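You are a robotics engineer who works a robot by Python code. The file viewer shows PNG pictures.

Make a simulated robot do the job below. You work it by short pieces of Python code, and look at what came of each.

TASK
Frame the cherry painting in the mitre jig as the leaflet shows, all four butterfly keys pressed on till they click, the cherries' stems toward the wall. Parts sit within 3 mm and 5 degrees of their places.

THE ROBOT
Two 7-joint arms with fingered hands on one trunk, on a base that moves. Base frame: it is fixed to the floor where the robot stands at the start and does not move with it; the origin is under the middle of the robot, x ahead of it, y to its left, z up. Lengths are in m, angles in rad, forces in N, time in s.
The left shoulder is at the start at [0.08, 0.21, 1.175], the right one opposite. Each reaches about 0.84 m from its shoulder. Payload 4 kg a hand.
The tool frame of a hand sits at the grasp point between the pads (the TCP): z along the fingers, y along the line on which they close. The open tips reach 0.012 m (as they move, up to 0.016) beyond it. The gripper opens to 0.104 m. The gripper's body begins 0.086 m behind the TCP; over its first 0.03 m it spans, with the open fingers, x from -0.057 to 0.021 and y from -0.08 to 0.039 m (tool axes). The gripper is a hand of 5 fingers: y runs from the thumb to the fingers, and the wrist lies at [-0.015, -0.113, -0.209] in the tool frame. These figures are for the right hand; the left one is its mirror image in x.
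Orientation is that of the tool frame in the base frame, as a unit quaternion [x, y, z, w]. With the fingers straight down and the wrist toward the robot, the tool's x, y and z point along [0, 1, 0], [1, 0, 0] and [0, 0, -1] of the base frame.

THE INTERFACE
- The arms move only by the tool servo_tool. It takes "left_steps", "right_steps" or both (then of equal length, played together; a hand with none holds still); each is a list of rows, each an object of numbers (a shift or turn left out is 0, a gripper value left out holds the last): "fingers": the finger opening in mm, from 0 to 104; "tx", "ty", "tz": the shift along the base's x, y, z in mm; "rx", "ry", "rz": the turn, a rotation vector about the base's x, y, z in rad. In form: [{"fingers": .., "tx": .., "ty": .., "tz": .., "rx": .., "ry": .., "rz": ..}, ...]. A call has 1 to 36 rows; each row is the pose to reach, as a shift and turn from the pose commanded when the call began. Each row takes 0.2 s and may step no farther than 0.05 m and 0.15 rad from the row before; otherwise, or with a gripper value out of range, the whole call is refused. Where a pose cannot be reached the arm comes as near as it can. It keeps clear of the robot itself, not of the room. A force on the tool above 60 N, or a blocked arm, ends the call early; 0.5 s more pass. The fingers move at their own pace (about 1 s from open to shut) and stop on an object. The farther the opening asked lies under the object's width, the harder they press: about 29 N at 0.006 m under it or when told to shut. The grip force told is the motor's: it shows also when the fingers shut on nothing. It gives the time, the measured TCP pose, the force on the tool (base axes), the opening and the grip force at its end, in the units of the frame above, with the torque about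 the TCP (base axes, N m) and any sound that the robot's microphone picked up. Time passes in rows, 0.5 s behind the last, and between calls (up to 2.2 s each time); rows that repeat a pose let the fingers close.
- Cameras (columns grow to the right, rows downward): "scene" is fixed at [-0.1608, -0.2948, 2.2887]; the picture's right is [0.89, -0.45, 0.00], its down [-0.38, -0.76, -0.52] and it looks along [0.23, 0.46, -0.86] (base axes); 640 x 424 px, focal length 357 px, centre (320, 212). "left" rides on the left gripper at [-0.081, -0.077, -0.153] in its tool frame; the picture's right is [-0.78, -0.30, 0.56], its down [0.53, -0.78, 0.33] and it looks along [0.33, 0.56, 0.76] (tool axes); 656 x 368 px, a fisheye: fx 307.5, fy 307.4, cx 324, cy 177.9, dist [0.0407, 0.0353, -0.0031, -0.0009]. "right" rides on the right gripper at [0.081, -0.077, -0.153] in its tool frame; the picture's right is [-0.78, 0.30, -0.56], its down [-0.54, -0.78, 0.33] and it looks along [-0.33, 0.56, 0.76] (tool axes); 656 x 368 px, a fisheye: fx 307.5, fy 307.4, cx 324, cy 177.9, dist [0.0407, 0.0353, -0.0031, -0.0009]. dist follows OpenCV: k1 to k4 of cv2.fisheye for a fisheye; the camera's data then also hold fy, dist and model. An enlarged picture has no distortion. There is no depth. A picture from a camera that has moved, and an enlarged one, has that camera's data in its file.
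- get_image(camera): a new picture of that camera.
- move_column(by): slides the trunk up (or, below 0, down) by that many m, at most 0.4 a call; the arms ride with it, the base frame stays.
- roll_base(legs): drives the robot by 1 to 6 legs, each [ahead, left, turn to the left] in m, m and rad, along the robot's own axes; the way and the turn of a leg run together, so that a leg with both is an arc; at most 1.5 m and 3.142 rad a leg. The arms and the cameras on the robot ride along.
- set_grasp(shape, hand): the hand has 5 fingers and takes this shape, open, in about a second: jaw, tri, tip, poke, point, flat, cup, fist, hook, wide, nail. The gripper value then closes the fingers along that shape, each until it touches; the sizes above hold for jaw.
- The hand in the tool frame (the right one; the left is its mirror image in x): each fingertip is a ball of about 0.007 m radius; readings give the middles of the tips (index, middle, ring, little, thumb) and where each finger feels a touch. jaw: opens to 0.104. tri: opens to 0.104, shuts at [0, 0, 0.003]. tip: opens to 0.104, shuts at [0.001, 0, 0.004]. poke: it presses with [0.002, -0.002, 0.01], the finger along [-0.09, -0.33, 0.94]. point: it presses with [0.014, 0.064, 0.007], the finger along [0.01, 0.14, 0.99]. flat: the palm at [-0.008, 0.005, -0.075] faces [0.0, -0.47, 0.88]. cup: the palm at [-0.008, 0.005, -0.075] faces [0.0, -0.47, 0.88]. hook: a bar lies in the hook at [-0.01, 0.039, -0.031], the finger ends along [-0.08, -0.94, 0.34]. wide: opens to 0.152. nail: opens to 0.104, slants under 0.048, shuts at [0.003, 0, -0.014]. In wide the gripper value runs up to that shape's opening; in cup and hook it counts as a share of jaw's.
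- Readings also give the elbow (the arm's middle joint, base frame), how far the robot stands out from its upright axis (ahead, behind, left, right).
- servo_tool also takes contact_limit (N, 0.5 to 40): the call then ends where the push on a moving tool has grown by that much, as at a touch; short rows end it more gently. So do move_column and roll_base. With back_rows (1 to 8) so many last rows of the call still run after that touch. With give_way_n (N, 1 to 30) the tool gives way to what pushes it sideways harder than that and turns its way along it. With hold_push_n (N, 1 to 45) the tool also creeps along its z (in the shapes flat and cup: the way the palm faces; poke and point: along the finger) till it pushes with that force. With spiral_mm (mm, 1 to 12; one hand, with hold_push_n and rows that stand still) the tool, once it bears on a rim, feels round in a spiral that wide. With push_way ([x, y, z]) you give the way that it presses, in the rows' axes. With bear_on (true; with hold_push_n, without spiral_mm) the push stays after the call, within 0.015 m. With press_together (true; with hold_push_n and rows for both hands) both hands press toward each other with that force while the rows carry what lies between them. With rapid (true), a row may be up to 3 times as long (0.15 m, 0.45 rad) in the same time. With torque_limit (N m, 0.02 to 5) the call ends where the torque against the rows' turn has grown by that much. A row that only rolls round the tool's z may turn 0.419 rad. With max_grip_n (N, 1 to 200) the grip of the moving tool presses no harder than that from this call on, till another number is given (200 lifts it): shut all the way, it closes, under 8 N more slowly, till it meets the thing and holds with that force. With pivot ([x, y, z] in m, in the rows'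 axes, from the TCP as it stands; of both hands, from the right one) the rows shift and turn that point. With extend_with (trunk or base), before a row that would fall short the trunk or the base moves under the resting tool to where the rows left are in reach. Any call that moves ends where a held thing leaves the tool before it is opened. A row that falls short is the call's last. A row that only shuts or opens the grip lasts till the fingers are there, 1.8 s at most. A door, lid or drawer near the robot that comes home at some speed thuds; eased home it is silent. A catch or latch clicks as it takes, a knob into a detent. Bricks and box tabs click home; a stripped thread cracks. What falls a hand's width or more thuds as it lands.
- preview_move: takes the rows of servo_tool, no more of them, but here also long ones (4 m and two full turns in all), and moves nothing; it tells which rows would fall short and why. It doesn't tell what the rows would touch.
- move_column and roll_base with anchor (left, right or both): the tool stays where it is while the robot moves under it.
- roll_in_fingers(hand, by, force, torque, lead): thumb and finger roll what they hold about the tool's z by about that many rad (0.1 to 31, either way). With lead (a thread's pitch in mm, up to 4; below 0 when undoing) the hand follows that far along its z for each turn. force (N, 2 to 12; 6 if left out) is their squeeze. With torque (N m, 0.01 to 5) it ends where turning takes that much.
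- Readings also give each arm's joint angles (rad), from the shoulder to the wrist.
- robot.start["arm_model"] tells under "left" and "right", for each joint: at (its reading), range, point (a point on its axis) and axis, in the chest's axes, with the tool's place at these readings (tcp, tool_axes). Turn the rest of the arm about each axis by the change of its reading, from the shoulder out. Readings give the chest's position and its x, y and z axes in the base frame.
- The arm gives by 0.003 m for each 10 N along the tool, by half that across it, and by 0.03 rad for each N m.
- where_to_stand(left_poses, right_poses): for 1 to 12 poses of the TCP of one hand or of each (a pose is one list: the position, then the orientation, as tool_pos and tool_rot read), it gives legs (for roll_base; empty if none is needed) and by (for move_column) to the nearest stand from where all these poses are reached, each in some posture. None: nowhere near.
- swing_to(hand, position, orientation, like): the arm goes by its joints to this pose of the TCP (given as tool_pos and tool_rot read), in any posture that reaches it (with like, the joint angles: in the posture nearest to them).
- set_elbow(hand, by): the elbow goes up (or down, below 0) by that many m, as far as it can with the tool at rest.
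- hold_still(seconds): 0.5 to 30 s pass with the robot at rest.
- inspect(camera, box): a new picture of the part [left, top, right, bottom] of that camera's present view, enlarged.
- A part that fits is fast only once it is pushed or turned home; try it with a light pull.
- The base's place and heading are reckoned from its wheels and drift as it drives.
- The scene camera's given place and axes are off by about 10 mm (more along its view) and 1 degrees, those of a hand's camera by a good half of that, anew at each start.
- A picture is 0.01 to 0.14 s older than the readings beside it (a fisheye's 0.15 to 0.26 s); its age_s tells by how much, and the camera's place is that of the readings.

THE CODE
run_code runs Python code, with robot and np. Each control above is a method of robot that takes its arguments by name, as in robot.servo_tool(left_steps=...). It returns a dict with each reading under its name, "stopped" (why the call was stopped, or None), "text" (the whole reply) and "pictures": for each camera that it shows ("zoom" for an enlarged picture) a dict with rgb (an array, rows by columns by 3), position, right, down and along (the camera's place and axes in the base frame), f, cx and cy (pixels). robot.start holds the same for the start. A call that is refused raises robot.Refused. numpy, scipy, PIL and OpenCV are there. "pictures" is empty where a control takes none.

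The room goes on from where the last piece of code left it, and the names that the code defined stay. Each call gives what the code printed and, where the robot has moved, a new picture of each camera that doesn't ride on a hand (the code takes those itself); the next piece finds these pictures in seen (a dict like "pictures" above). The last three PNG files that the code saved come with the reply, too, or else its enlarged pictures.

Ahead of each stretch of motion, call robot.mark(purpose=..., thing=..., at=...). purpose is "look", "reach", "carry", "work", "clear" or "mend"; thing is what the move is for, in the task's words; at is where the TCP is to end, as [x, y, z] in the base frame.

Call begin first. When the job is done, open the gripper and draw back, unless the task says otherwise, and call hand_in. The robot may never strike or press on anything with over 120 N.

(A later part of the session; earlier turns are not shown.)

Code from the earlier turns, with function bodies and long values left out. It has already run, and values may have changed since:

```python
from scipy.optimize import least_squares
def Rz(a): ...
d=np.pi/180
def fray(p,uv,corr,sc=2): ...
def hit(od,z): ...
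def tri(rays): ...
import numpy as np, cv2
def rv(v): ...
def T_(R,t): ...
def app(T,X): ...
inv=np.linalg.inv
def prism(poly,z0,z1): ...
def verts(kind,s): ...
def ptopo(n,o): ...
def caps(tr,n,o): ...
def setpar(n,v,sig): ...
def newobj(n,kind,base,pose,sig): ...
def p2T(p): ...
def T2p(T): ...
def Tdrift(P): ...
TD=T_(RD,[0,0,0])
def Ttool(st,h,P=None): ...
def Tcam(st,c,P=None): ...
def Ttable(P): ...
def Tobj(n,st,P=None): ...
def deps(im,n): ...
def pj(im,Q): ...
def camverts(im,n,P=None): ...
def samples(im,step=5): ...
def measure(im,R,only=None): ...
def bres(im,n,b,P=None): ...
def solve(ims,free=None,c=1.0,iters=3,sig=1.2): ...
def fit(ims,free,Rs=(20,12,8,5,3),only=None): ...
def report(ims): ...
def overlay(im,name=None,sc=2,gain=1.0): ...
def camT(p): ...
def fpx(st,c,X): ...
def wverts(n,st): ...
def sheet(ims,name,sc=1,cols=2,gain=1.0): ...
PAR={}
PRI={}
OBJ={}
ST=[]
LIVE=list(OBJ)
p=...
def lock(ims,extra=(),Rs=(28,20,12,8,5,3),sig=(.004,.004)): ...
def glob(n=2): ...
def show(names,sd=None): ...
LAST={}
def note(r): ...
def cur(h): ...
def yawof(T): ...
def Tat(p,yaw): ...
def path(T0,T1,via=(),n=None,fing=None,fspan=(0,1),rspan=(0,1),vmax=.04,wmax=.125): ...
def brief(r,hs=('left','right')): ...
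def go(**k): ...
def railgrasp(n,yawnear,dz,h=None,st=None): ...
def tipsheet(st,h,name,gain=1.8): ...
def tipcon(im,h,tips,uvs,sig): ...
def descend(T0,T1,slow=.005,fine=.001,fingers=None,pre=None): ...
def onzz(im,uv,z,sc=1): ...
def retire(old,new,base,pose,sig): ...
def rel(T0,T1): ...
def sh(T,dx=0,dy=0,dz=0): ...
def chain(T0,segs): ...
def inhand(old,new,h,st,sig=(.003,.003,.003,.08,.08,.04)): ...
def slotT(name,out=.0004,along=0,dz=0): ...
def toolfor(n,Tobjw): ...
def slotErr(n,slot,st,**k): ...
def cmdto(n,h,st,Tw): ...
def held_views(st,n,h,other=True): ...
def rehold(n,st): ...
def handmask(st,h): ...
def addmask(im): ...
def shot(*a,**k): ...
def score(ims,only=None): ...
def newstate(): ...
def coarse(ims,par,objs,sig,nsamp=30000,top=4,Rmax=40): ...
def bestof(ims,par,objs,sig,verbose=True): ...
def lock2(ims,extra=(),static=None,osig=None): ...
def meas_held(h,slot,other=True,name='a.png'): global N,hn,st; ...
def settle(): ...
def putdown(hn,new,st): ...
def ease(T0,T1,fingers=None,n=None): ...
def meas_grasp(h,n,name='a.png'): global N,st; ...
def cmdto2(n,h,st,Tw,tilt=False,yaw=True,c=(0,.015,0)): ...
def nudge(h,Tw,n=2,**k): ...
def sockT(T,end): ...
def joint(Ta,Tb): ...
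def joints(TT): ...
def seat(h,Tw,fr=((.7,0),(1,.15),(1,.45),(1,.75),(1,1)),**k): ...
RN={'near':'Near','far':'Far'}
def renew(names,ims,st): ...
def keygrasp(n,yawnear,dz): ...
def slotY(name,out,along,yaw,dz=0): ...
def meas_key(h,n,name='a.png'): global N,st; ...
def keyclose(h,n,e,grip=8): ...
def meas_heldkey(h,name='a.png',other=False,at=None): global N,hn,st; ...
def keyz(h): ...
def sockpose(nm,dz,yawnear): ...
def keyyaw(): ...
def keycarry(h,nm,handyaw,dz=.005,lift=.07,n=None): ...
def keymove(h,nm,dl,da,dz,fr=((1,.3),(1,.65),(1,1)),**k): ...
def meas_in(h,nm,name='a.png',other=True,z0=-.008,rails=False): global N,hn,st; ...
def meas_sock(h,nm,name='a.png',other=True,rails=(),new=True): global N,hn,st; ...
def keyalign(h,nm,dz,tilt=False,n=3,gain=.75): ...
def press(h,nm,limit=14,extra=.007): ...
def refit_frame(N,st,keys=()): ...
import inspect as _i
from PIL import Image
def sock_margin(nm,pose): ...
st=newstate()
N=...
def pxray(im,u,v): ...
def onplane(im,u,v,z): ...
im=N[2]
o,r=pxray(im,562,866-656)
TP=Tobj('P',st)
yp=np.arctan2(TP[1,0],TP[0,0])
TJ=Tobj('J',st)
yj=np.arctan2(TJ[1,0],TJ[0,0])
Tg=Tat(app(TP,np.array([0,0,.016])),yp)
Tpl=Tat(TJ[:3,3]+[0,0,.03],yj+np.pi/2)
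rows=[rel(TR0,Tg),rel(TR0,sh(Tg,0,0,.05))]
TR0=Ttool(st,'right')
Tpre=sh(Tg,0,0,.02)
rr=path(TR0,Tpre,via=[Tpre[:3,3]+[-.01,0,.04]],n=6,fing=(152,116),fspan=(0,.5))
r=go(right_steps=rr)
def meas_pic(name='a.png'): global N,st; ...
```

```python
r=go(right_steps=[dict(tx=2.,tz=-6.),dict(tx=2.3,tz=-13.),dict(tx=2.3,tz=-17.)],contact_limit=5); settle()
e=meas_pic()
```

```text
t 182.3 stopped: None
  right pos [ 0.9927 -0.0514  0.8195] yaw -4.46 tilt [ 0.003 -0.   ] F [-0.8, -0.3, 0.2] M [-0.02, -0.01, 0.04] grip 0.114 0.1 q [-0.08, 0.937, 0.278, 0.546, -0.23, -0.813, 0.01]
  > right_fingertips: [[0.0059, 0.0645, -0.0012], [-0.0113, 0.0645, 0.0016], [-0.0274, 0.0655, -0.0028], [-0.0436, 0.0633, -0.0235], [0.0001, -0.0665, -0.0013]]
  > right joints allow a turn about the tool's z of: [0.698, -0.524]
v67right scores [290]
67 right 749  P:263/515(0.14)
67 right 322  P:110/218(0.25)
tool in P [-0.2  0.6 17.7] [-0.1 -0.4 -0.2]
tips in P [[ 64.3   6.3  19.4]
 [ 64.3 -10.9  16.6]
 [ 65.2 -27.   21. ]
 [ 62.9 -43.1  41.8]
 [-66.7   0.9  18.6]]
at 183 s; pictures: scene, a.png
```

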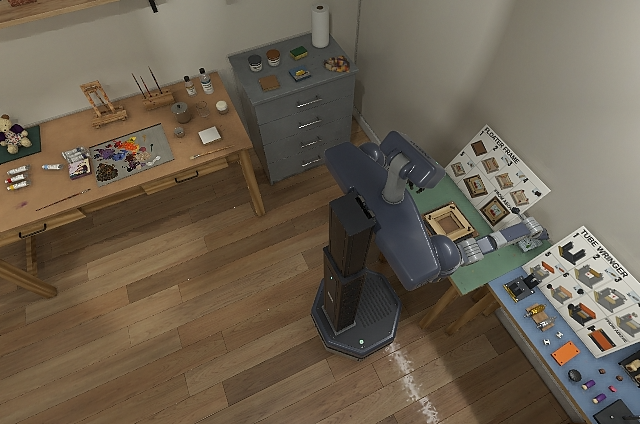

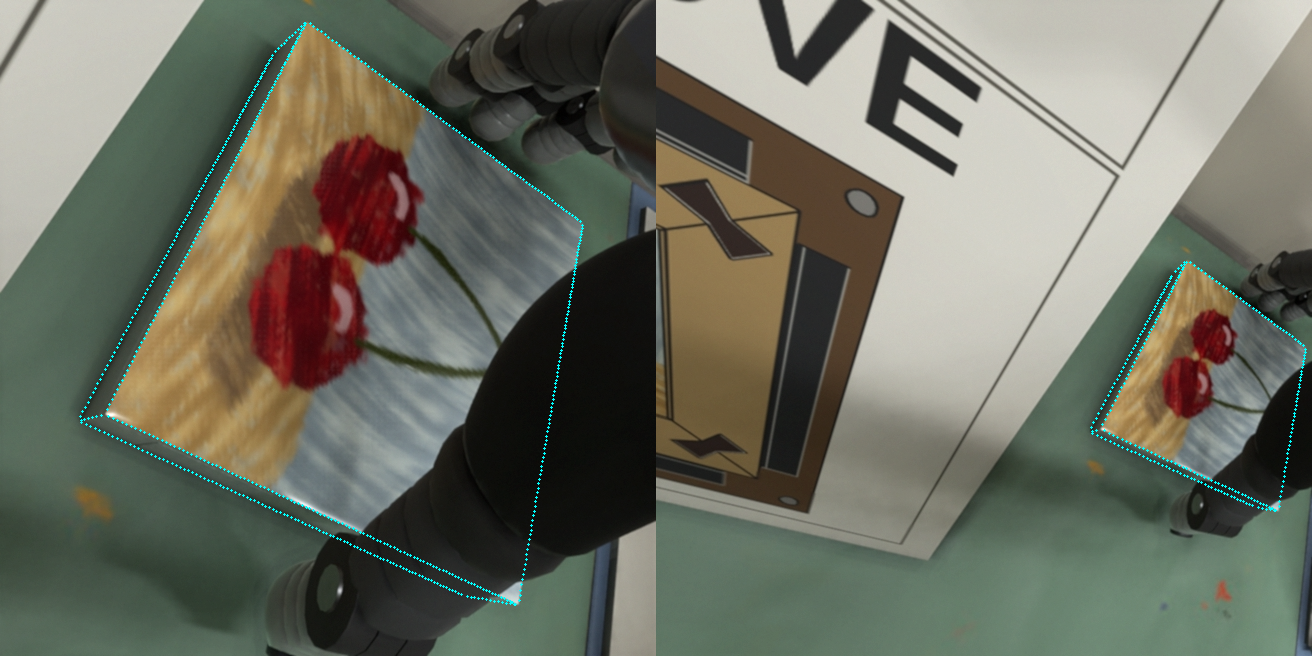

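```python
r=go(right_steps=[dict(tz=-1.5,fingers=110.),dict(tz=-1.5,fingers=90.),dict(tz=-1.5,fingers=90.),dict(tz=-1.5,fingers=90.)],max_grip_n=12); settle()
print(LAST['right_touch'],LAST['right_fingertips'],LAST['right_grip_width'],LAST['right_finger_force'],LAST['right_mean force'])
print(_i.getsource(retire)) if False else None
st=newstate(); retire('P','Ph','right',T2p(inv(Ttool(st,'right')@TD)@Tobj('P',st)),(.003,.003,.002,.03,.03,.05)); hn='Ph'
N=[i for i in (shot(st,'right',hn),shot(st,'right',box=[0,0,400,368])) if i]
for im in N: im['objs']=list(LIVE); im['B']={}
lock2(N,[hn],osig=[.002,.002,.001]+[.02]*3); report(N); p=PAR[hn]; print(hn,'in hand',(p[:3]*1000).round(2),(p[3:]/d).round(1)); sheet(N,'a.png',cols=2,gain=1.3)
```

```text
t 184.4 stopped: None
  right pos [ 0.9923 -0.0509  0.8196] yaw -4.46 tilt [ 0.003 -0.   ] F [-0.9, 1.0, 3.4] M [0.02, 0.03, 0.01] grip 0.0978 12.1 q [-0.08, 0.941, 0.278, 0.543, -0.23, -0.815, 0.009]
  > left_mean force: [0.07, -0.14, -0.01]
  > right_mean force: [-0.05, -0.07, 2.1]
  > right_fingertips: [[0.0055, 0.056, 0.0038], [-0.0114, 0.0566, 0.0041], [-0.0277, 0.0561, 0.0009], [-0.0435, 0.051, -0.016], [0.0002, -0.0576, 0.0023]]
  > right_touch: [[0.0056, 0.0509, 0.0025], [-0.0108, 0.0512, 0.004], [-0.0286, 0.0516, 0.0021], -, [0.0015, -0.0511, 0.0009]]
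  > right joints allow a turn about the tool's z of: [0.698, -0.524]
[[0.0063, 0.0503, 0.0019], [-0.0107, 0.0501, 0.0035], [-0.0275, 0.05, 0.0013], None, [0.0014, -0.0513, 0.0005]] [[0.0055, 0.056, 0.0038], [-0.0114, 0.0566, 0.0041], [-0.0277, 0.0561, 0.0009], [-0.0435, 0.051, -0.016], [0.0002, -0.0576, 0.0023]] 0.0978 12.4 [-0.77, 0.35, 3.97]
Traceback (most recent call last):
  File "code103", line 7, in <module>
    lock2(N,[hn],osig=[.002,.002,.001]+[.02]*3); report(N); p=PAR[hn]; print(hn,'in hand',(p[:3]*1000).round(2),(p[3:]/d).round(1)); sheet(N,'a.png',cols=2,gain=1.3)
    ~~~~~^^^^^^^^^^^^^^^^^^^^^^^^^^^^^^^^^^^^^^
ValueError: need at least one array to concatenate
at 185 s; pictures: scene, 670_zoom.png, 671_zoom.png
```

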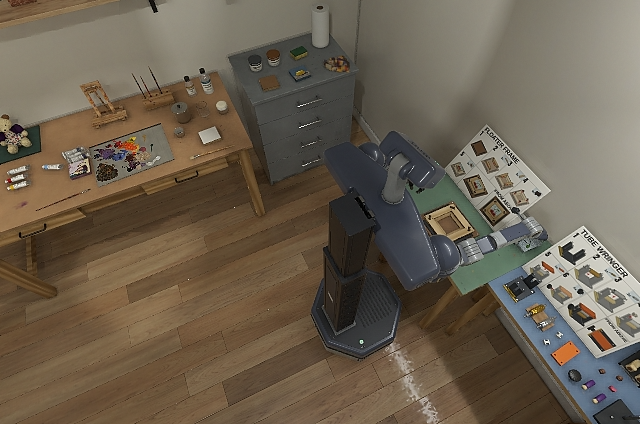

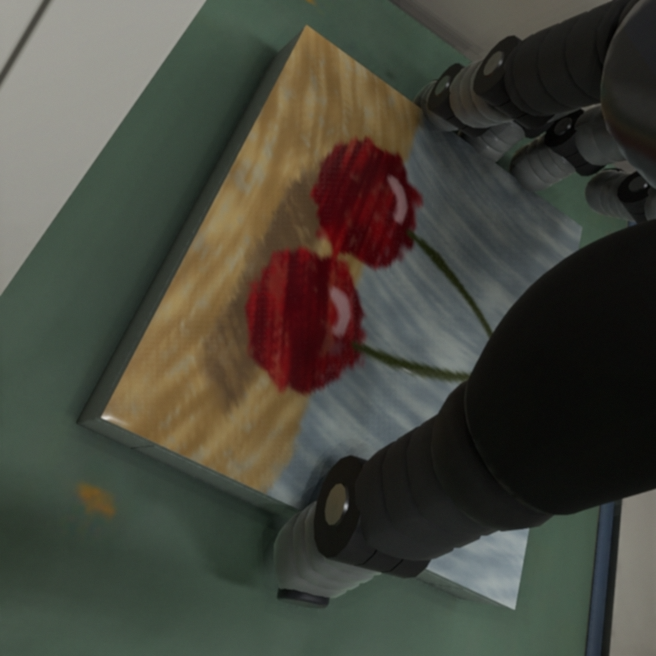

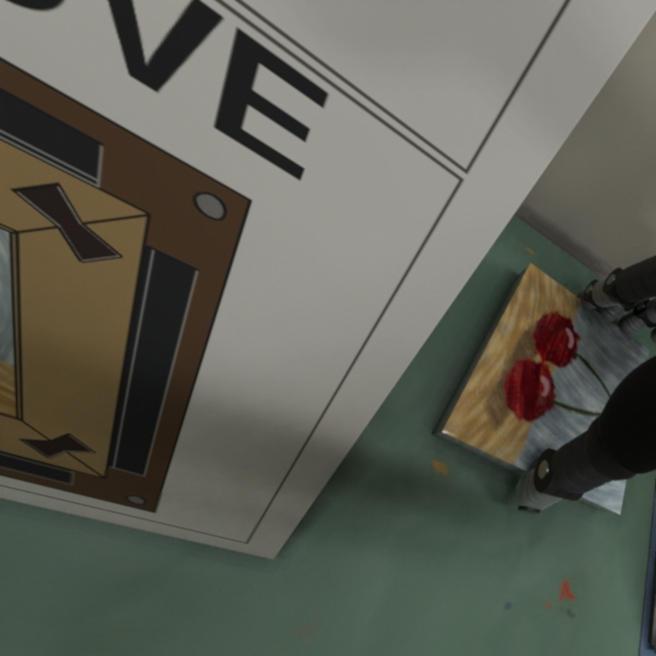

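```python
fit(N,{hn},Rs=(8,6,4,3,2),only=[hn]); report(N); p=PAR[hn]; print(hn,'in hand',(p[:3]*1000).round(2),(p[3:]/d).round(1)); sheet(N,'a.png',cols=2,gain=1.3)
def framepose(dz=0.):
    s_=len(ST)-1; TT={k:Tobj(n,s_) for k,n in RN.items()}; w=PAR['sh_rail'][1]; mid={k:app(T,np.array([0,w,PAR['sh_rail'][4]])) for k,T in TT.items()}
    TJ=Tobj('J',s_); m={k:app(inv(TJ),v) for k,v in mid.items()}
    c=np.array([(m['near'][0]+m['far'][0])/2,(m['left'][1]+m['right'][1])/2,np.mean([v[2] for v in m.values()])+dz])
    ys=[(T2p(inv(TJ)@T)[5]+np.pi/4)%(np.pi/2)-np.pi/4 for T in TT.values()]
    return TJ@T_(Rz(np.mean(ys)+np.pi/2),c),(m['far'][0]-m['near'][0],m['left'][1]-m['right'][1])
Tw,op=framepose(); print(Tw,op,PAR['sh_pic']*2); print('stems now',-Tobj(hn,st)[:3,1],'stems then',-Tw[:3,1])
```

```text
68 right 748  Ph:270/514(0.58)
68 right 322  Ph:85/219(0.45)
Ph in hand [ -0.79  -1.48 -19.25] [-1.2 -0.7 -0.2]
[[ 0.0384 -0.9993  0.0003  0.7218]
 [ 0.9993  0.0384  0.0002  0.1708]
 [-0.0003  0.0003  1.      0.822 ]
 [ 0.      0.      0.      1.    ]] (np.float64(0.10465952087597463), np.float64(0.10519978025580398)) [0.102  0.1018 0.0373]
stems now [-0.0828 -0.9963  0.023 ] stems then [ 0.9993 -0.0384 -0.0003]
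at 185 s; pictures: a.png
```

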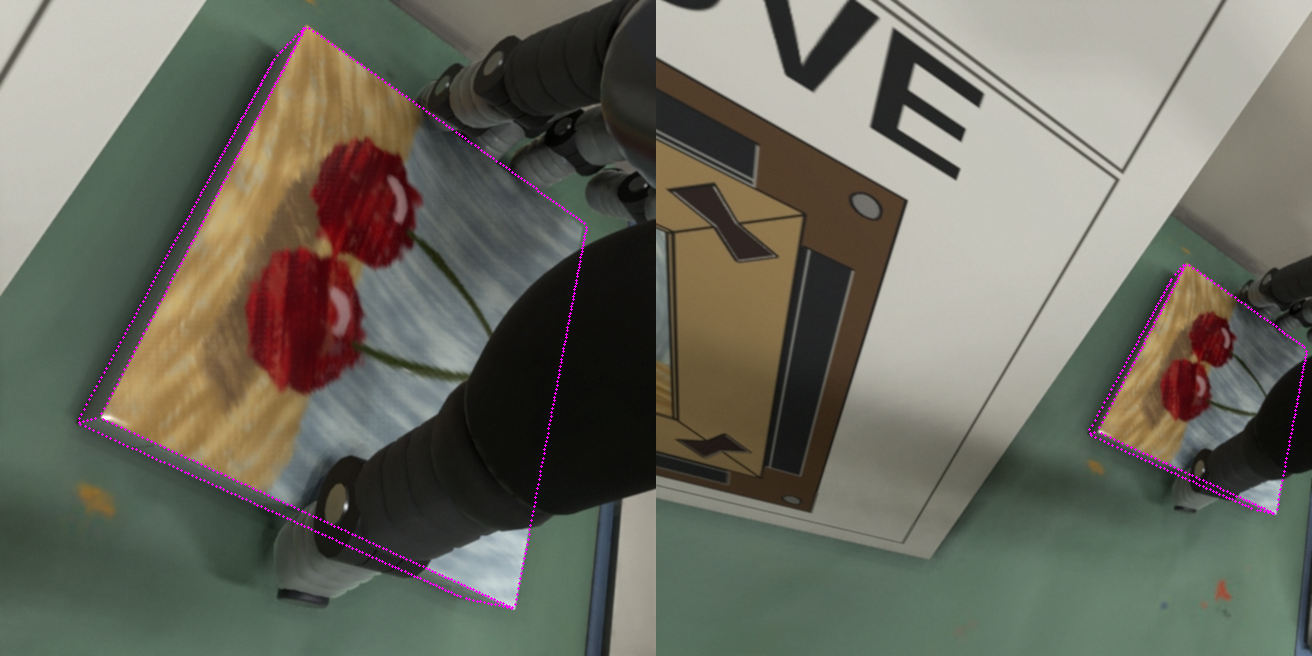

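```python
PAR[hn][:]=T2p(inv(Ttool(st,'right')@TD)@Tobj('P',st)); PAR[hn][:2]+=[-.0003,-.0005]; print(PAR[hn])
Tw,op=framepose(.020); T0,T1=cmdto2(hn,'right',st,Tw,tilt=True,c=(0,0,0))
rr=path(T0,T1,via=[T0[:3,3]+[0,0,.09],[0.80,-0.075,0.89],[0.73,0.02,0.895],T1[:3,3]+[0,0,.05]],rspan=(.2,.9),vmax=.035)
Pin=inv(T0)@Tobj(hn,st); V=verts('pic',PAR['sh_pic'])
for a in rr:
    T=T_(rv([a['rx'],a['ry'],a['rz']])@T0[:3,:3],T0[:3,3]+np.array([a['tx'],a['ty'],a['tz']])/1000)
    W=np.r_[app(T@Pin,V),app(T,np.array([[.024,.08,0],[-.058,.08,0],[.024,-.075,0],[-.058,-.075,0]]))]
    cl=np.hypot(np.maximum(0,.893-W[:,0]),np.maximum(0,.028-W[:,1])).min(); cl2=np.hypot(np.maximum(0,.878-W[:,0]),np.maximum(0,W[:,1]+.15)).min()
    print(T[:3,3].round(3),'yaw %.0f'%(yawof(T)/d),'bottom %.3f'%W[:4,2].min(),'clear %.3f %.3f'%(cl,cl2))
pv=robot.preview_move(right_steps=rr)['text']; print(pv[:100])
```

```text
[-0.0012 -0.002  -0.0185  0.0012  0.0058  0.0027]
[ 0.992 -0.051  0.831] yaw -5 bottom 0.813 clear 0.026 0.035
[ 0.987 -0.051  0.843] yaw -5 bottom 0.825 clear 0.027 0.034
[ 0.977 -0.052  0.855] yaw -5 bottom 0.836 clear 0.027 0.034
[ 0.964 -0.052  0.865] yaw -5 bottom 0.846 clear 0.027 0.034
[ 0.947 -0.051  0.873] yaw -3 bottom 0.854 clear 0.028 0.036
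[ 0.928 -0.05   0.879] yaw 1 bottom 0.860 clear 0.028 0.044
[ 0.908 -0.046  0.884] yaw 6 bottom 0.865 clear 0.020 0.049
[ 0.886 -0.041  0.887] yaw 11 bottom 0.869 clear 0.011 0.057
[ 0.865 -0.034  0.89 ] yaw 17 bottom 0.872 clear 0.000 0.069
[ 0.843 -0.024  0.892] yaw 24 bottom 0.874 clear 0.000 0.083
[ 0.823 -0.012  0.894] yaw 30 bottom 0.875 clear 0.013 0.098
[0.804 0.002 0.895] yaw 37 bottom 0.876 clear 0.024 0.115
[0.786 0.018 0.895] yaw 44 bottom 0.877 clear 0.009 0.129
[0.771 0.036 0.896] yaw 51 bottom 0.877 clear 0.026 0.142
[0.758 0.055 0.895] yaw 57 bottom 0.877 clear 0.043 0.157
[0.747 0.074 0.895] yaw 64 bottom 0.876 clear 0.058 0.172
[0.739 0.093 0.894] yaw 70 bottom 0.875 clear 0.072 0.189
[0.732 0.112 0.892] yaw 76 bottom 0.874 clear 0.085 0.206
[0.727 0.13  0.889] yaw 81 bottom 0.871 clear 0.096 0.223
[0.724 0.146 0.885] yaw 85 bottom 0.867 clear 0.105 0.239
[0.721 0.159 0.879] yaw 88 bottom 0.861 clear 0.111 0.254
[0.72  0.169 0.871] yaw 88 bottom 0.852 clear 0.112 0.263
[0.72  0.172 0.86 ] yaw 88 bottom 0.842 clear 0.112 0.266
every row is in reach
right fingertips at the last pose, as now bent (base frame): [[0.716, 0.229, 0
at 185 s; pictures: scene
```

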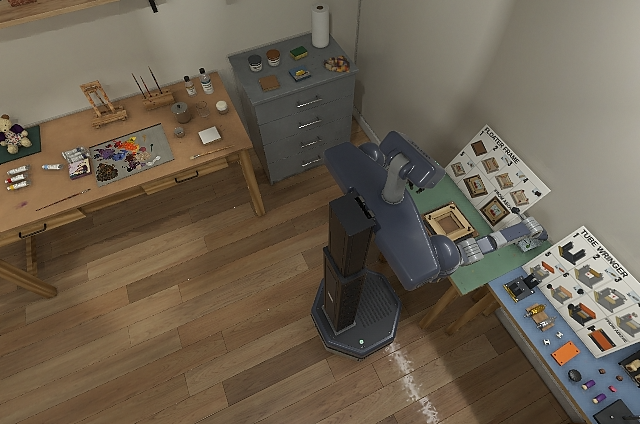

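```python
PAR[hn][:3]=[-.0004,-.0006,-.0175]
Tw,op=framepose(.020); T0,T1=cmdto2(hn,'right',st,Tw,tilt=True,c=(0,0,0))
rr=path(T0,T1,via=[T0[:3,3]+[0,0,.09],[0.78,-0.115,0.89],[0.70,-0.04,0.895],T1[:3,3]+[0,0,.05]],rspan=(.25,.9),vmax=.04)
Pin=inv(T0)@Tobj(hn,st); cls=[]
for a in rr:
    T=T_(rv([a['rx'],a['ry'],a['rz']])@T0[:3,:3],T0[:3,3]+np.array([a['tx'],a['ty'],a['tz']])/1000)
    W=np.r_[app(T@Pin,V),app(T,np.array([[.024,.08,0],[-.058,.08,0],[.024,-.075,0],[-.058,-.075,0]]))]
    cls.append((np.hypot(np.maximum(0,.893-W[:,0]),np.maximum(0,.028-W[:,1])).min(),np.hypot(np.maximum(0,.878-W[:,0]),np.maximum(0,W[:,1]+.15)).min()))
print(len(rr),np.min(cls,0)); assert np.min(cls)>.018
pv=robot.preview_move(right_steps=rr)['text']; assert pv.startswith('every row'),pv
robot.mark(purpose='carry',thing='cherry painting',at=list(map(float,T1[:3,3]-[0,0,.016])))
r=go(right_steps=rr); settle()
def meas_fr(name='a.png',rails=False,new=True):
    global st,hn,N
    if new: st=newstate()
    k='Ph_%d_%d'%(st,len(OBJ)); retire(hn,k,'right',PAR[hn].copy(),(.002,.002,.002,.05,.05,.05)); hn=k
    if new: N=[i for i in (shot(st,'right','J'),shot(st,'left','J'),shot(st,'right',hn),shot(st,'left',hn)) if i]
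    for im in N: im['objs']=list(LIVE); im['B']={}
    lock2(N,[hn],osig=[.001,.001,.001]+[.02]*3)
    if rails:
        ex=renew(list(RN),N,st); lock(N,ex+[hn],Rs=(5,3,2.5,2),sig=(.002,.004)); joints({s_:Tobj(n,st) for s_,n in RN.items()})
    report(N); p=PAR[hn]; print(hn,'in hand',(p[:3]*1000).round(2),(p[3:]/d).round(1),'tool',Ttool(st,'right')[:3,3])
    Tw,op=framepose(); e=T2p(inv(Tw)@Tobj(hn,st)); print('opening',np.round(op,4),'painting vs place (local x=+y base, y=-x base)',(e[:3]*1000).round(2),(e[3:]/d).round(2)); sheet(N[:2],name,cols=2,gain=1.3); return e
e=meas_fr(rails=True)
```

```text
24 [0.0252 0.0233]
t 185.9 stopped: stopped in row 4 (right hand): the held thing left the tool; the commanded pose is now the measured one
  right pos [ 0.9851 -0.0539  0.8401] yaw -4.46 tilt [ 0.006 -0.003] F [-0.6, 0.2, -0.9] M [-0.04, 0.04, -0.01] grip 0.0887 11.7 q [-0.094, 0.906, 0.279, 0.679, -0.211, -0.913, -0.014]
  > right_fingertips: [[0.0069, 0.0422, 0.0055], [-0.0114, 0.0481, 0.0048], [-0.0272, 0.0511, 0.0017], [-0.0433, 0.0527, -0.0173], [0.0001, -0.0342, 0.0059]]
  > right joints allow a turn about the tool's z of: [0.873, -0.698]
  > stopped in row 4 (right hand): the held thing left the tool; the commanded pose is now the measured one
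v69left scores [963]
Traceback (most recent call last):
  File "code106", line 24, in <module>
    e=meas_fr(rails=True)
  File "code106", line 19, in meas_fr
    lock2(N,[hn],osig=[.001,.001,.001]+[.02]*3)
    ~~~~~^^^^^^^^^^^^^^^^^^^^^^^^^^^^^^^^^^^^^^
ValueError: need at least one array to concatenate
at 186 s; pictures: scene, 680_zoom.png, 681_zoom.png, 682_zoom.png
```

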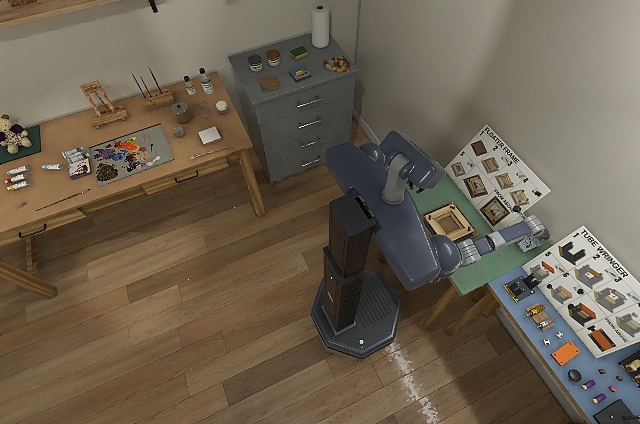

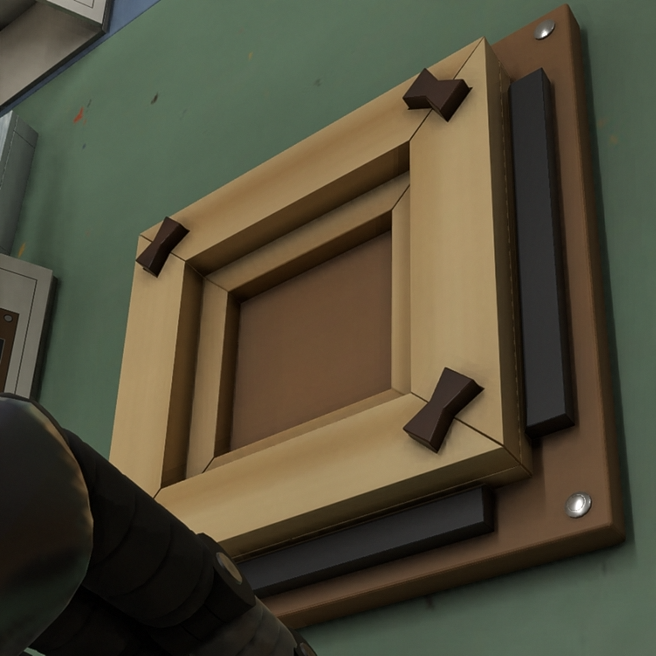

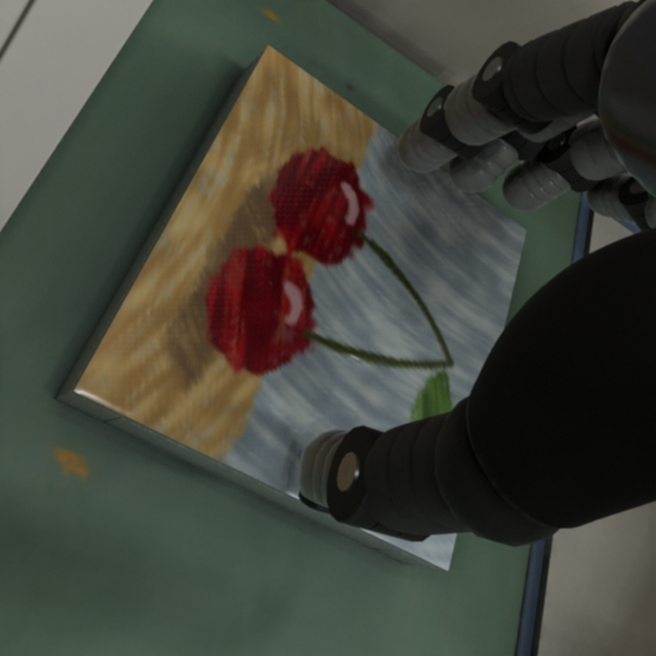

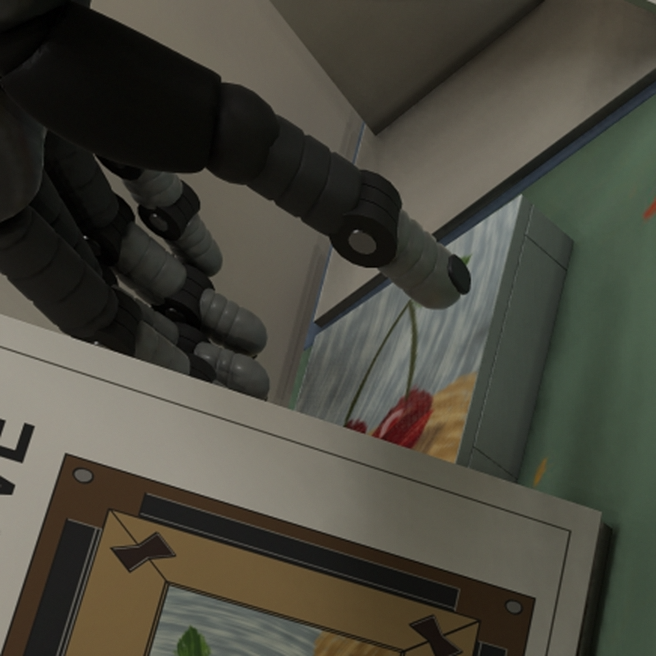

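```python
st=newstate()
pP=PAR['P'].copy(); retire(hn,'P2',OBJ['P']['base'],pP,(.004,.004,.0001,.001,.001,.05)); print(OBJ['P2'],LIVE)
Tt=Ttool(st,'right'); ft=np.array(LAST['right_fingertips']); thw=app(Tt,ft[4]); ixw=app(Tt,ft[0])
N=[i for i in (shot(st,'right','P2'),shot(st,'left','J'),shot(st,'left','P2')) if i]
for im in N: im['objs']=list(LIVE); im['B']={}
lock2(N,['P2'],osig=[.003,.003,.0001,.001,.001,.03]); report(N); print(T2p(Tobj('P2',st)),T2p(Tobj('P',st))); sheet([N[0],N[2]],'a.png',cols=2,gain=1.4)
pts=np.array([thw+[0,0,-.012],thw+[.02,0,.045],thw+[-.012,0,0]])
A=shot(st,'left',pts,minw=60); B=shot(st,'right',pts,minw=110)
def gam(a,g=1.0): return (255*np.clip((a/255.)**.55*g,0,1)).astype(np.uint8)
Image.fromarray(np.hstack([gam(A['rgb']),gam(B['rgb'])])).save('b.png'); print(LAST['right_fingertips'],LAST['right_grip_width'])
```

```text
{'kind': 'pic', 'base': 'table'} ['Left_58', 'Far_49', 'Right_49', 'Near_58', 'J', 'P2', 'KFL_44', 'KNR_45_76', 'KFR_53', 'KNL_64']
v70left scores [963]
Traceback (most recent call last):
  File "code107", line 6, in <module>
    lock2(N,['P2'],osig=[.003,.003,.0001,.001,.001,.03]); report(N); print(T2p(Tobj('P2',st)),T2p(Tobj('P',st))); sheet([N[0],N[2]],'a.png',cols=2,gain=1.4)
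    ~~~~~^^^^^^^^^^^^^^^^^^^^^^^^^^^^^^^^^^^^^^^^^^^^^^^
ValueError: need at least one array to concatenate
at 186 s; pictures: 686_zoom.png, 687_zoom.png, 688_zoom.png
```

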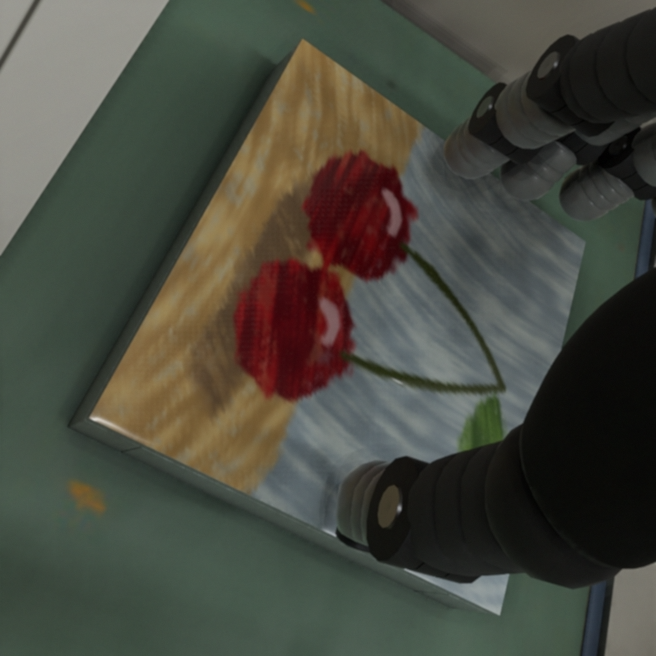

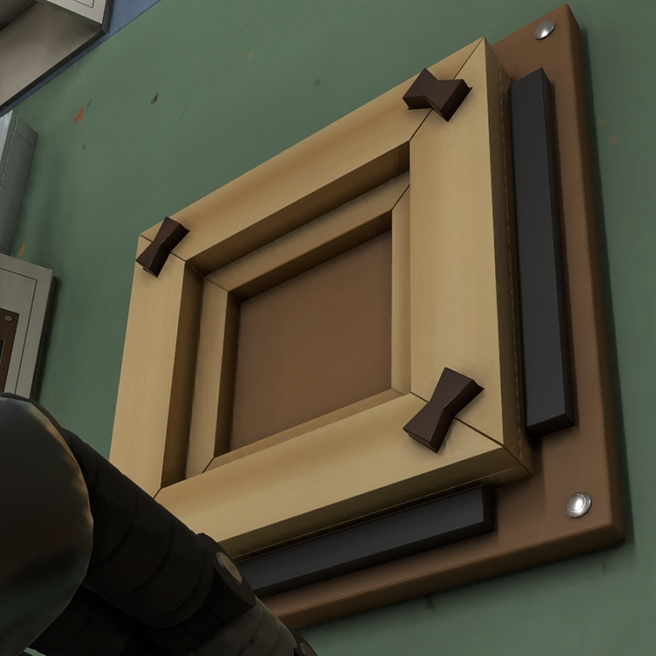

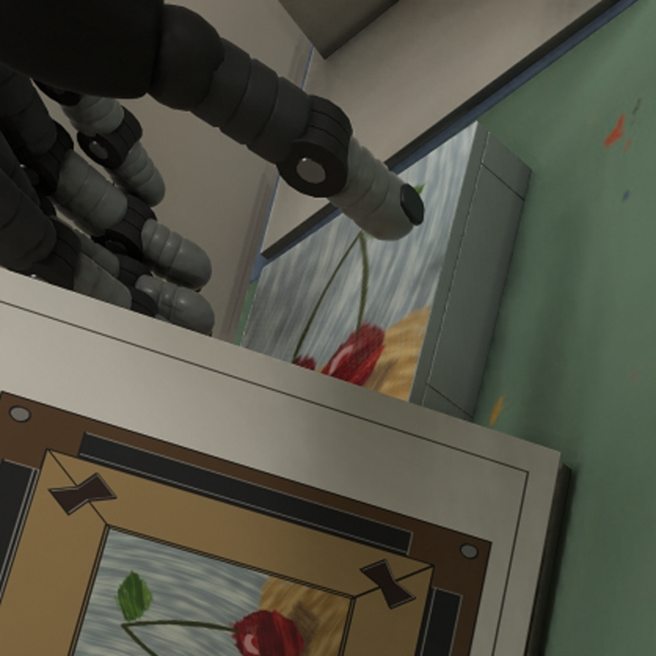

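```python
lock2(N[1:2]); 
for im in N: im['objs']=list(LIVE); im['B']={}
lock(N,['P2'],Rs=(16,10,6,4,3,2),sig=(.002,.004)); report(N); print(T2p(Tobj('P2',st)),T2p(Tobj('P',st)),Ttool(st,'right')[:3,3]); sheet([N[0],N[2]],'a.png',cols=2,gain=1.4)
Tt=Ttool(st,'right'); ft=np.array(LAST['right_fingertips']); thw=app(Tt,ft[4]); ixw=app(Tt,ft[0])
pts=np.array([thw+[0,0,-.012],thw+[.02,0,.045],thw+[-.012,0,0]])
A=shot(st,'left',pts,minw=60); B=shot(st,'right',pts,minw=110)
def gam(a,g=1.0): return (255*np.clip((a/255.)**.55*g,0,1)).astype(np.uint8)
Image.fromarray(np.hstack([gam(A['rgb']),gam(B['rgb'])])).save('b.png'); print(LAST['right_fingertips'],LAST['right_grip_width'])
s=open('fitlib.py').read(); i=s.find('def Tcam'); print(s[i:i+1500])
```

```text
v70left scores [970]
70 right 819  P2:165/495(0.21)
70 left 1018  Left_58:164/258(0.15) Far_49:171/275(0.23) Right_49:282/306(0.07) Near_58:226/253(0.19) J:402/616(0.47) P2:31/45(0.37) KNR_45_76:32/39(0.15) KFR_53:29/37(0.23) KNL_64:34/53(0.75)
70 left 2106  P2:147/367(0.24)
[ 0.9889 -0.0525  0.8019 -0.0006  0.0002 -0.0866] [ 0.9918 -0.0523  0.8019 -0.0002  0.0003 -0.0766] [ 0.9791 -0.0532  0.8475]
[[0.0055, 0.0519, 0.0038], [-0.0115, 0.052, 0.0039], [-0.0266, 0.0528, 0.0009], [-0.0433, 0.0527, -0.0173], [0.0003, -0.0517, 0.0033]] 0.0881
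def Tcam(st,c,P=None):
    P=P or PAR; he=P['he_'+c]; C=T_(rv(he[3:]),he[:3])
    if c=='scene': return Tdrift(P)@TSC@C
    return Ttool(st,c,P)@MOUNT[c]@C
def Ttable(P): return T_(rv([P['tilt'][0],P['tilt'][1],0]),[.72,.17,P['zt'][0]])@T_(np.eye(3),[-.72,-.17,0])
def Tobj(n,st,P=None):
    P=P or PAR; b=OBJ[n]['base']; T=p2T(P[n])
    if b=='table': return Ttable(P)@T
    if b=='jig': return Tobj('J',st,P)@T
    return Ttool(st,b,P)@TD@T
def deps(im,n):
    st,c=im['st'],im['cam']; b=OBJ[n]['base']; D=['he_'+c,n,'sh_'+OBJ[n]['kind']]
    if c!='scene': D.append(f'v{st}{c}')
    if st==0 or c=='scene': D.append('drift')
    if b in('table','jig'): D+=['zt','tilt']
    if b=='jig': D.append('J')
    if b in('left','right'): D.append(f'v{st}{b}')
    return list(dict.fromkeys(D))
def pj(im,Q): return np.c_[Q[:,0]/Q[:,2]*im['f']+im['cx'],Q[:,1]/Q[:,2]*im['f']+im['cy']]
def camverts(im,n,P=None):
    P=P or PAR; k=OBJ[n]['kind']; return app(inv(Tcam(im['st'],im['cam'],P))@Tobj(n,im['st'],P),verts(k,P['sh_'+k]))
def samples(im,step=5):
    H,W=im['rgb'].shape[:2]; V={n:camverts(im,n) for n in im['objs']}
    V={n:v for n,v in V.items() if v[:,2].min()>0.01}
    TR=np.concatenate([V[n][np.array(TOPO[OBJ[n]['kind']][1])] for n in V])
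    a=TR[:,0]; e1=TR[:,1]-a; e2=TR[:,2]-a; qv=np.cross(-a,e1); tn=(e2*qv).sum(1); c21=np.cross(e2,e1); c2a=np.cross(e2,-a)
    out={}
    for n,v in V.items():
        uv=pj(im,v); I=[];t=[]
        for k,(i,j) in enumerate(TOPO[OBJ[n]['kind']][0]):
at 186 s; pictures: a.png, b.png
```

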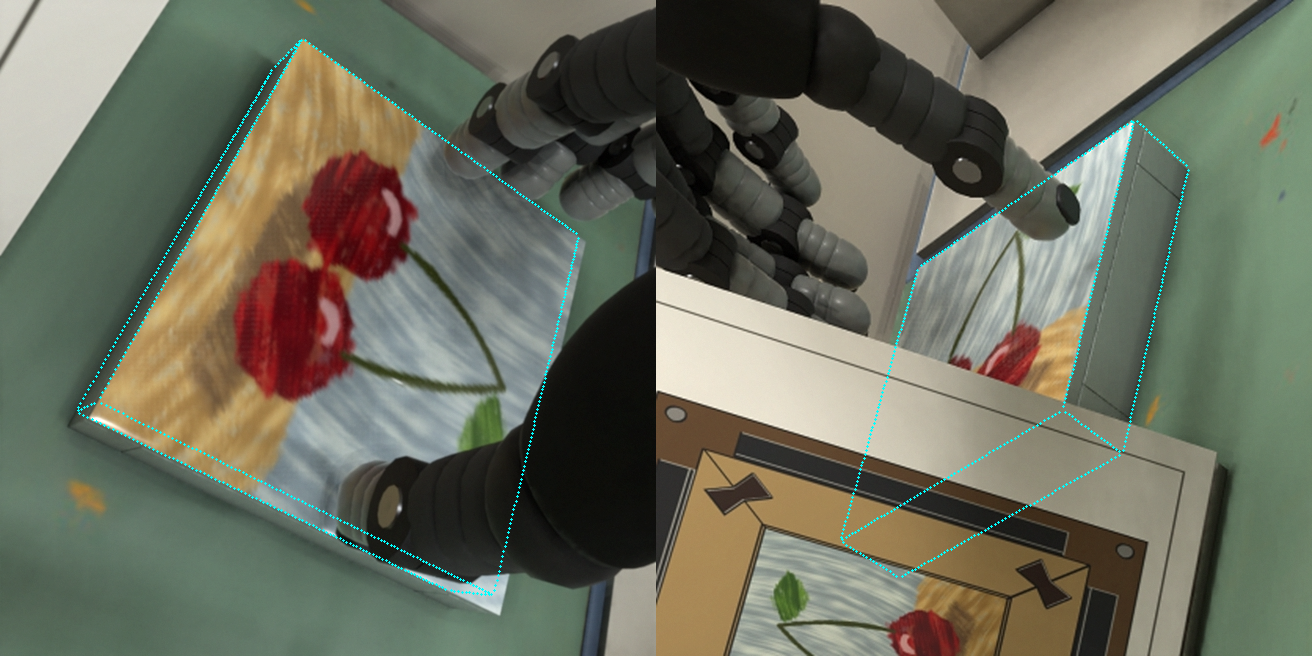

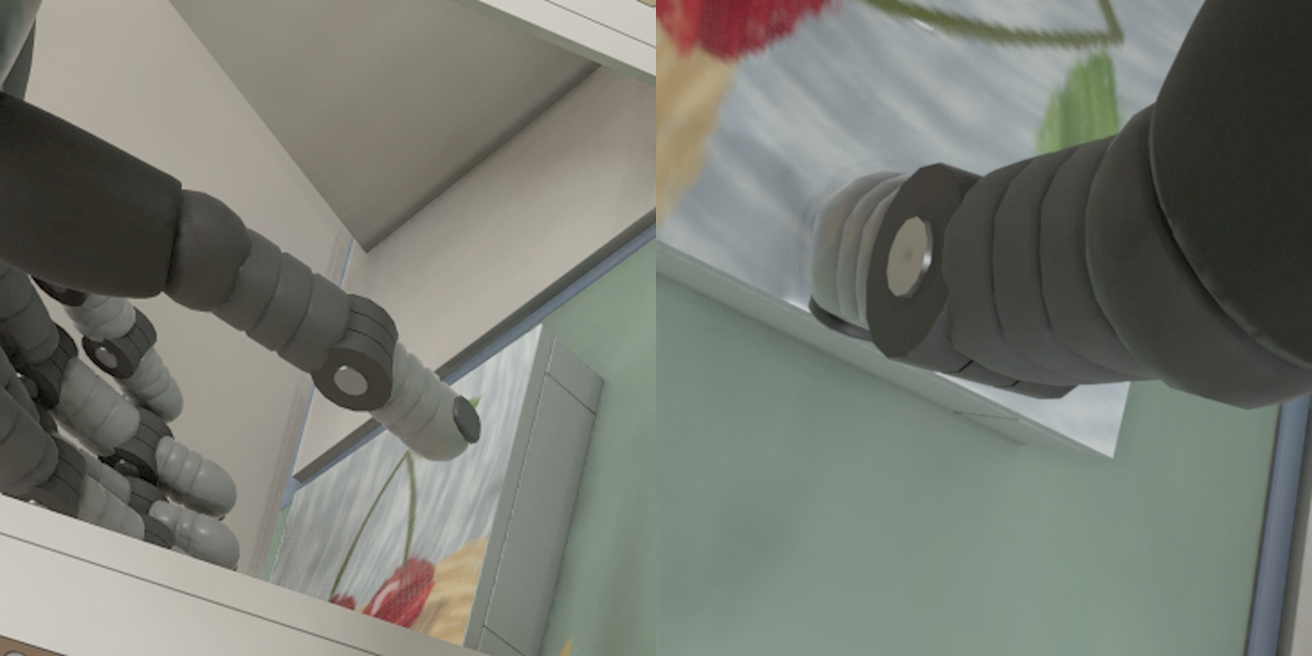

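```python
def imray(im,u,v):
    T=Tcam(im['st'],im['cam']); r=np.array([(u-im['cx'])/im['f'],(v-im['cy'])/im['f'],1.]); r=T[:3,:3]@r; return T[:3,3],r/np.linalg.norm(r)
vk='v%dright'%st; print(PAR[vk],PRI[vk])
obs=np.array([(302,39),(586,240),(500,614),(91,417),(70,424)],float); idx=[5,4,7,6,2]
def rs(v):
    PAR[vk][:]=v; return np.r_[((pj(N[0],camverts(N[0],'P2'))[idx]-obs)/1.5).ravel(),v[:3]/.003,v[3:]/.004]
o=least_squares(rs,np.zeros(6),x_scale=.001); PAR[vk][:]=o.x; print(o.x,o.fun.round(1))
for im in N: im['B']={}
lock(N,['P2'],Rs=(4,3,2),sig=(.002,.004)); report(N); print(T2p(Tobj('P2',st)),Ttool(st,'right')[:3,3]); sheet([N[0],N[2]],'a.png',cols=2,gain=1.4)
def tri2(a,b):
    (o1,r1),(o2,r2)=a,b; t=np.linalg.lstsq(np.c_[r1,-r2],o2-o1,rcond=None)[0]; return (o1+t[0]*r1+o2+t[1]*r2)/2,np.linalg.norm(o1+t[0]*r1-o2-t[1]*r2)
X,err=tri2(imray(A,349,380),imray(B,254,257)); Tt=Ttool(st,'right'); print('thumb pin in tool',app(inv(Tt),X).round(4),err)
for nm_,uv in (('tip',(440,432)),('nail',(467,420)),('prox',(205,250))):
    o1,r1=imray(A,*uv); o1=app(inv(Tt),o1); r1=Tt[:3,:3].T@r1
    print(nm_,[(o1+r1*(x-o1[0])/r1[0]).round(4) for x in(0,.005)])
```

```text
[-0.0049  0.0001  0.0067  0.0042 -0.0017  0.002 ] (array([0., 0., 0., 0., 0., 0.]), array([0.002, 0.002, 0.002, 0.004, 0.004, 0.004]))
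[-0.0013 -0.0006  0.002   0.0011  0.      0.0007] [ 0.8 -0.2 -0.1  0.2  0.  -0.7  0.2 -0.3 -0.8  1.1 -0.4 -0.2  0.7  0.3  0.   0.2]
70 right 819  P2:264/511(0.18)
70 left 1018  Left_58:164/258(0.15) Far_49:170/275(0.23) Right_49:282/306(0.07) Near_58:226/253(0.16) J:404/616(0.48) P2:30/44(0.39) KNR_45_76:32/39(0.18) KFR_53:29/37(0.25) KNL_64:34/53(0.75)
70 left 2106  P2:150/368(0.25)
[ 0.9887 -0.0523  0.8019 -0.0004  0.0003 -0.0866] [ 0.9831 -0.0542  0.8421]
thumb pin in tool [ 0.0089 -0.0451 -0.0182] 0.0016033412405068192
tip [array([-0.    , -0.0428,  0.0053]), array([ 0.005 , -0.0477,  0.0028])]
nail [array([ 0.    , -0.0512,  0.0064]), array([ 0.005 , -0.056 ,  0.0039])]
prox [array([ 0.    , -0.0404, -0.0515]), array([ 0.005 , -0.0454, -0.0533])]
at 186 s; pictures: a.png
```

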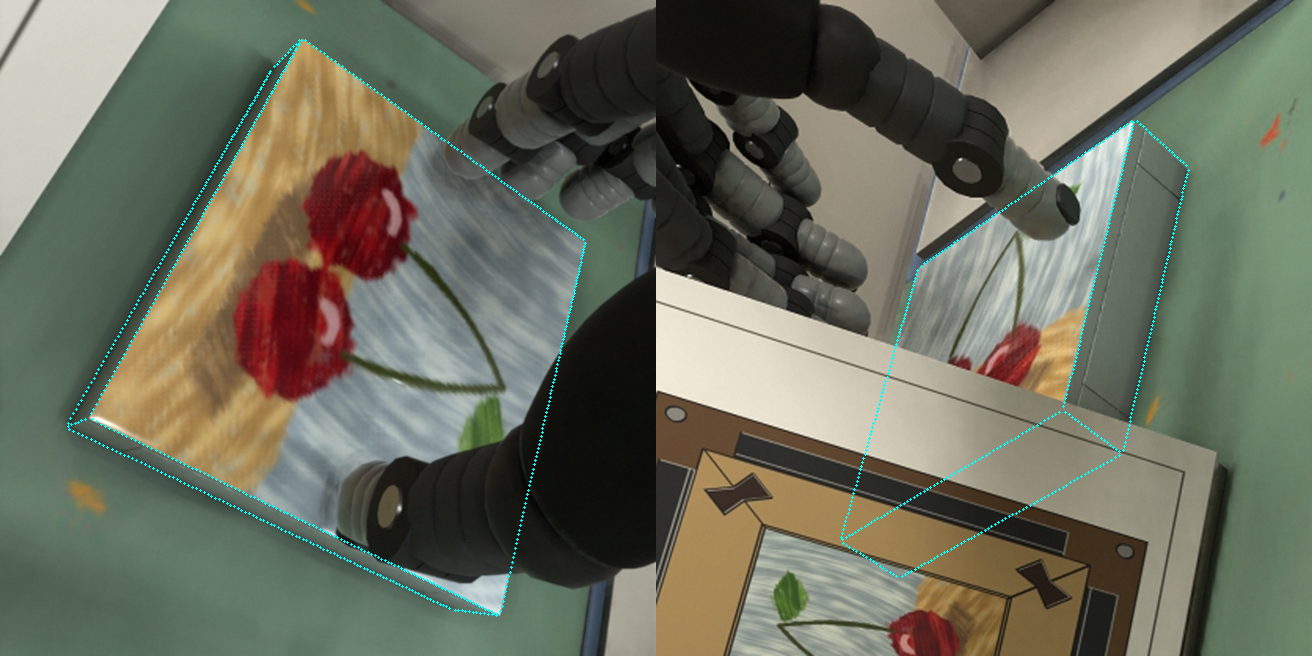

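```python
cands=[k for k,v in globals().items() if isinstance(v,list) and v and isinstance(v[0],dict) and 'rgb' in v[0]]; print([(k,len(globals()[k])) for k in cands])
big=max(cands,key=lambda k:len(globals()[k])); L=[im for im in globals()[big] if im.get('st') in(67,68)]; print([(im['st'],im['cam'],round(im['f'])) for im in L])
import os; print([f for f in os.listdir('.') if '67' in f or '68' in f][:20])
im0=Image.open('670_zoom.png') if os.path.exists('670_zoom.png') else None
print(im0.info if im0 else None)
```

```text
[('IMS', 114), ('N1', 6), ('N', 3), ('I', 2)]
[]
[]
None
at 186 s; pictures: none, as the robot has not moved
```

```python
Tc=inv(Ttool(st,'right'))@Tcam(st,'right'); V=verts('pic',PAR['sh_pic'])
obs=np.array([(307,27),(581,230),(514,609),(102,418),(80,424)],float); idx=[5,4,7,6,2]
def mdl(v):
    Q=app(inv(Tc)@TD@p2T([v[0],v[1],v[2],.001,.005,v[3]]),V[idx]); return np.c_[Q[:,0]/Q[:,2]*748.5+v[4],Q[:,1]/Q[:,2]*748.5+v[5]]
o=least_squares(lambda v:np.r_[(mdl(v)-obs).ravel(),(v[0]+.0004)/.0007,(v[1]+.0005)/.0007],[0,0,-.0175,0,300,200],x_scale=[.001]*4+[10,10]); print(o.x,o.fun.round(1))
def bp(u,v,x):
    r=Tc[:3,:3]@np.array([(u-o.x[4])/748.5,(v-o.x[5])/748.5,1.]); return (Tc[:3,3]+r*(x-Tc[0,3])/r[0]).round(4)
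print('thumb pin',[bp(338,504,x) for x in(.007,.009,.011)])
print('index pin',[bp(443,88,x) for x in(.011,.013,.015)])
print('index pip',[bp(494,63,x) for x in(.012,.015,.018)])
# same for the present opening
for x in(.007,.009,.011):
    o1,r1=imray(B,254,257); Tt=Ttool(st,'right'); o1=app(inv(Tt),o1); r1=Tt[:3,:3].T@r1; print('now thumb pin',(o1+r1*(x-o1[0])/r1[0]).round(4))
for x in(.011,.013,.015):
    o1,r1=imray(N[0],485,107); o1=app(inv(Tt),o1); r1=Tt[:3,:3].T@r1; print('now index pin',(o1+r1*(x-o1[0])/r1[0]).round(4))
r=note(robot.hold_still(seconds=.5)); print(LAST['right_fingertips'],LAST['right_grip_width'],LAST['right_mean force'])
```

```text
[ -0.0003  -0.0007  -0.0196  -0.002  387.6806 149.3379] [ 0.   1.2  0.7 -0.9  0.1 -0.1  1.6 -0.4 -2.3  0.1  0.1 -0.3]
thumb pin [array([ 0.007 , -0.0498, -0.0127]), array([ 0.009 , -0.0505, -0.0163]), array([ 0.011 , -0.0511, -0.0199])]
index pin [array([ 0.011 ,  0.0568, -0.0051]), array([ 0.013 ,  0.0531, -0.0091]), array([ 0.015 ,  0.0493, -0.013 ])]
index pip [array([ 0.012 ,  0.0515, -0.0286]), array([ 0.015 ,  0.046 , -0.0336]), array([ 0.018 ,  0.0406, -0.0387])]
now thumb pin [ 0.007  -0.0436 -0.0136]
now thumb pin [ 0.009  -0.0444 -0.0171]
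now thumb pin [ 0.011  -0.0453 -0.0207]
now index pin [ 0.011   0.0505 -0.0054]
now index pin [ 0.013   0.0469 -0.0094]
now index pin [ 0.015   0.0434 -0.0134]
[[0.0055, 0.0519, 0.0038], [-0.0115, 0.052, 0.0039], [-0.0266, 0.0528, 0.0009], [-0.0433, 0.0527, -0.0173], [0.0003, -0.0517, 0.0033]] 0.0885 [-0.16, -0.19, -0.2]
at 187 s; pictures: scene
```

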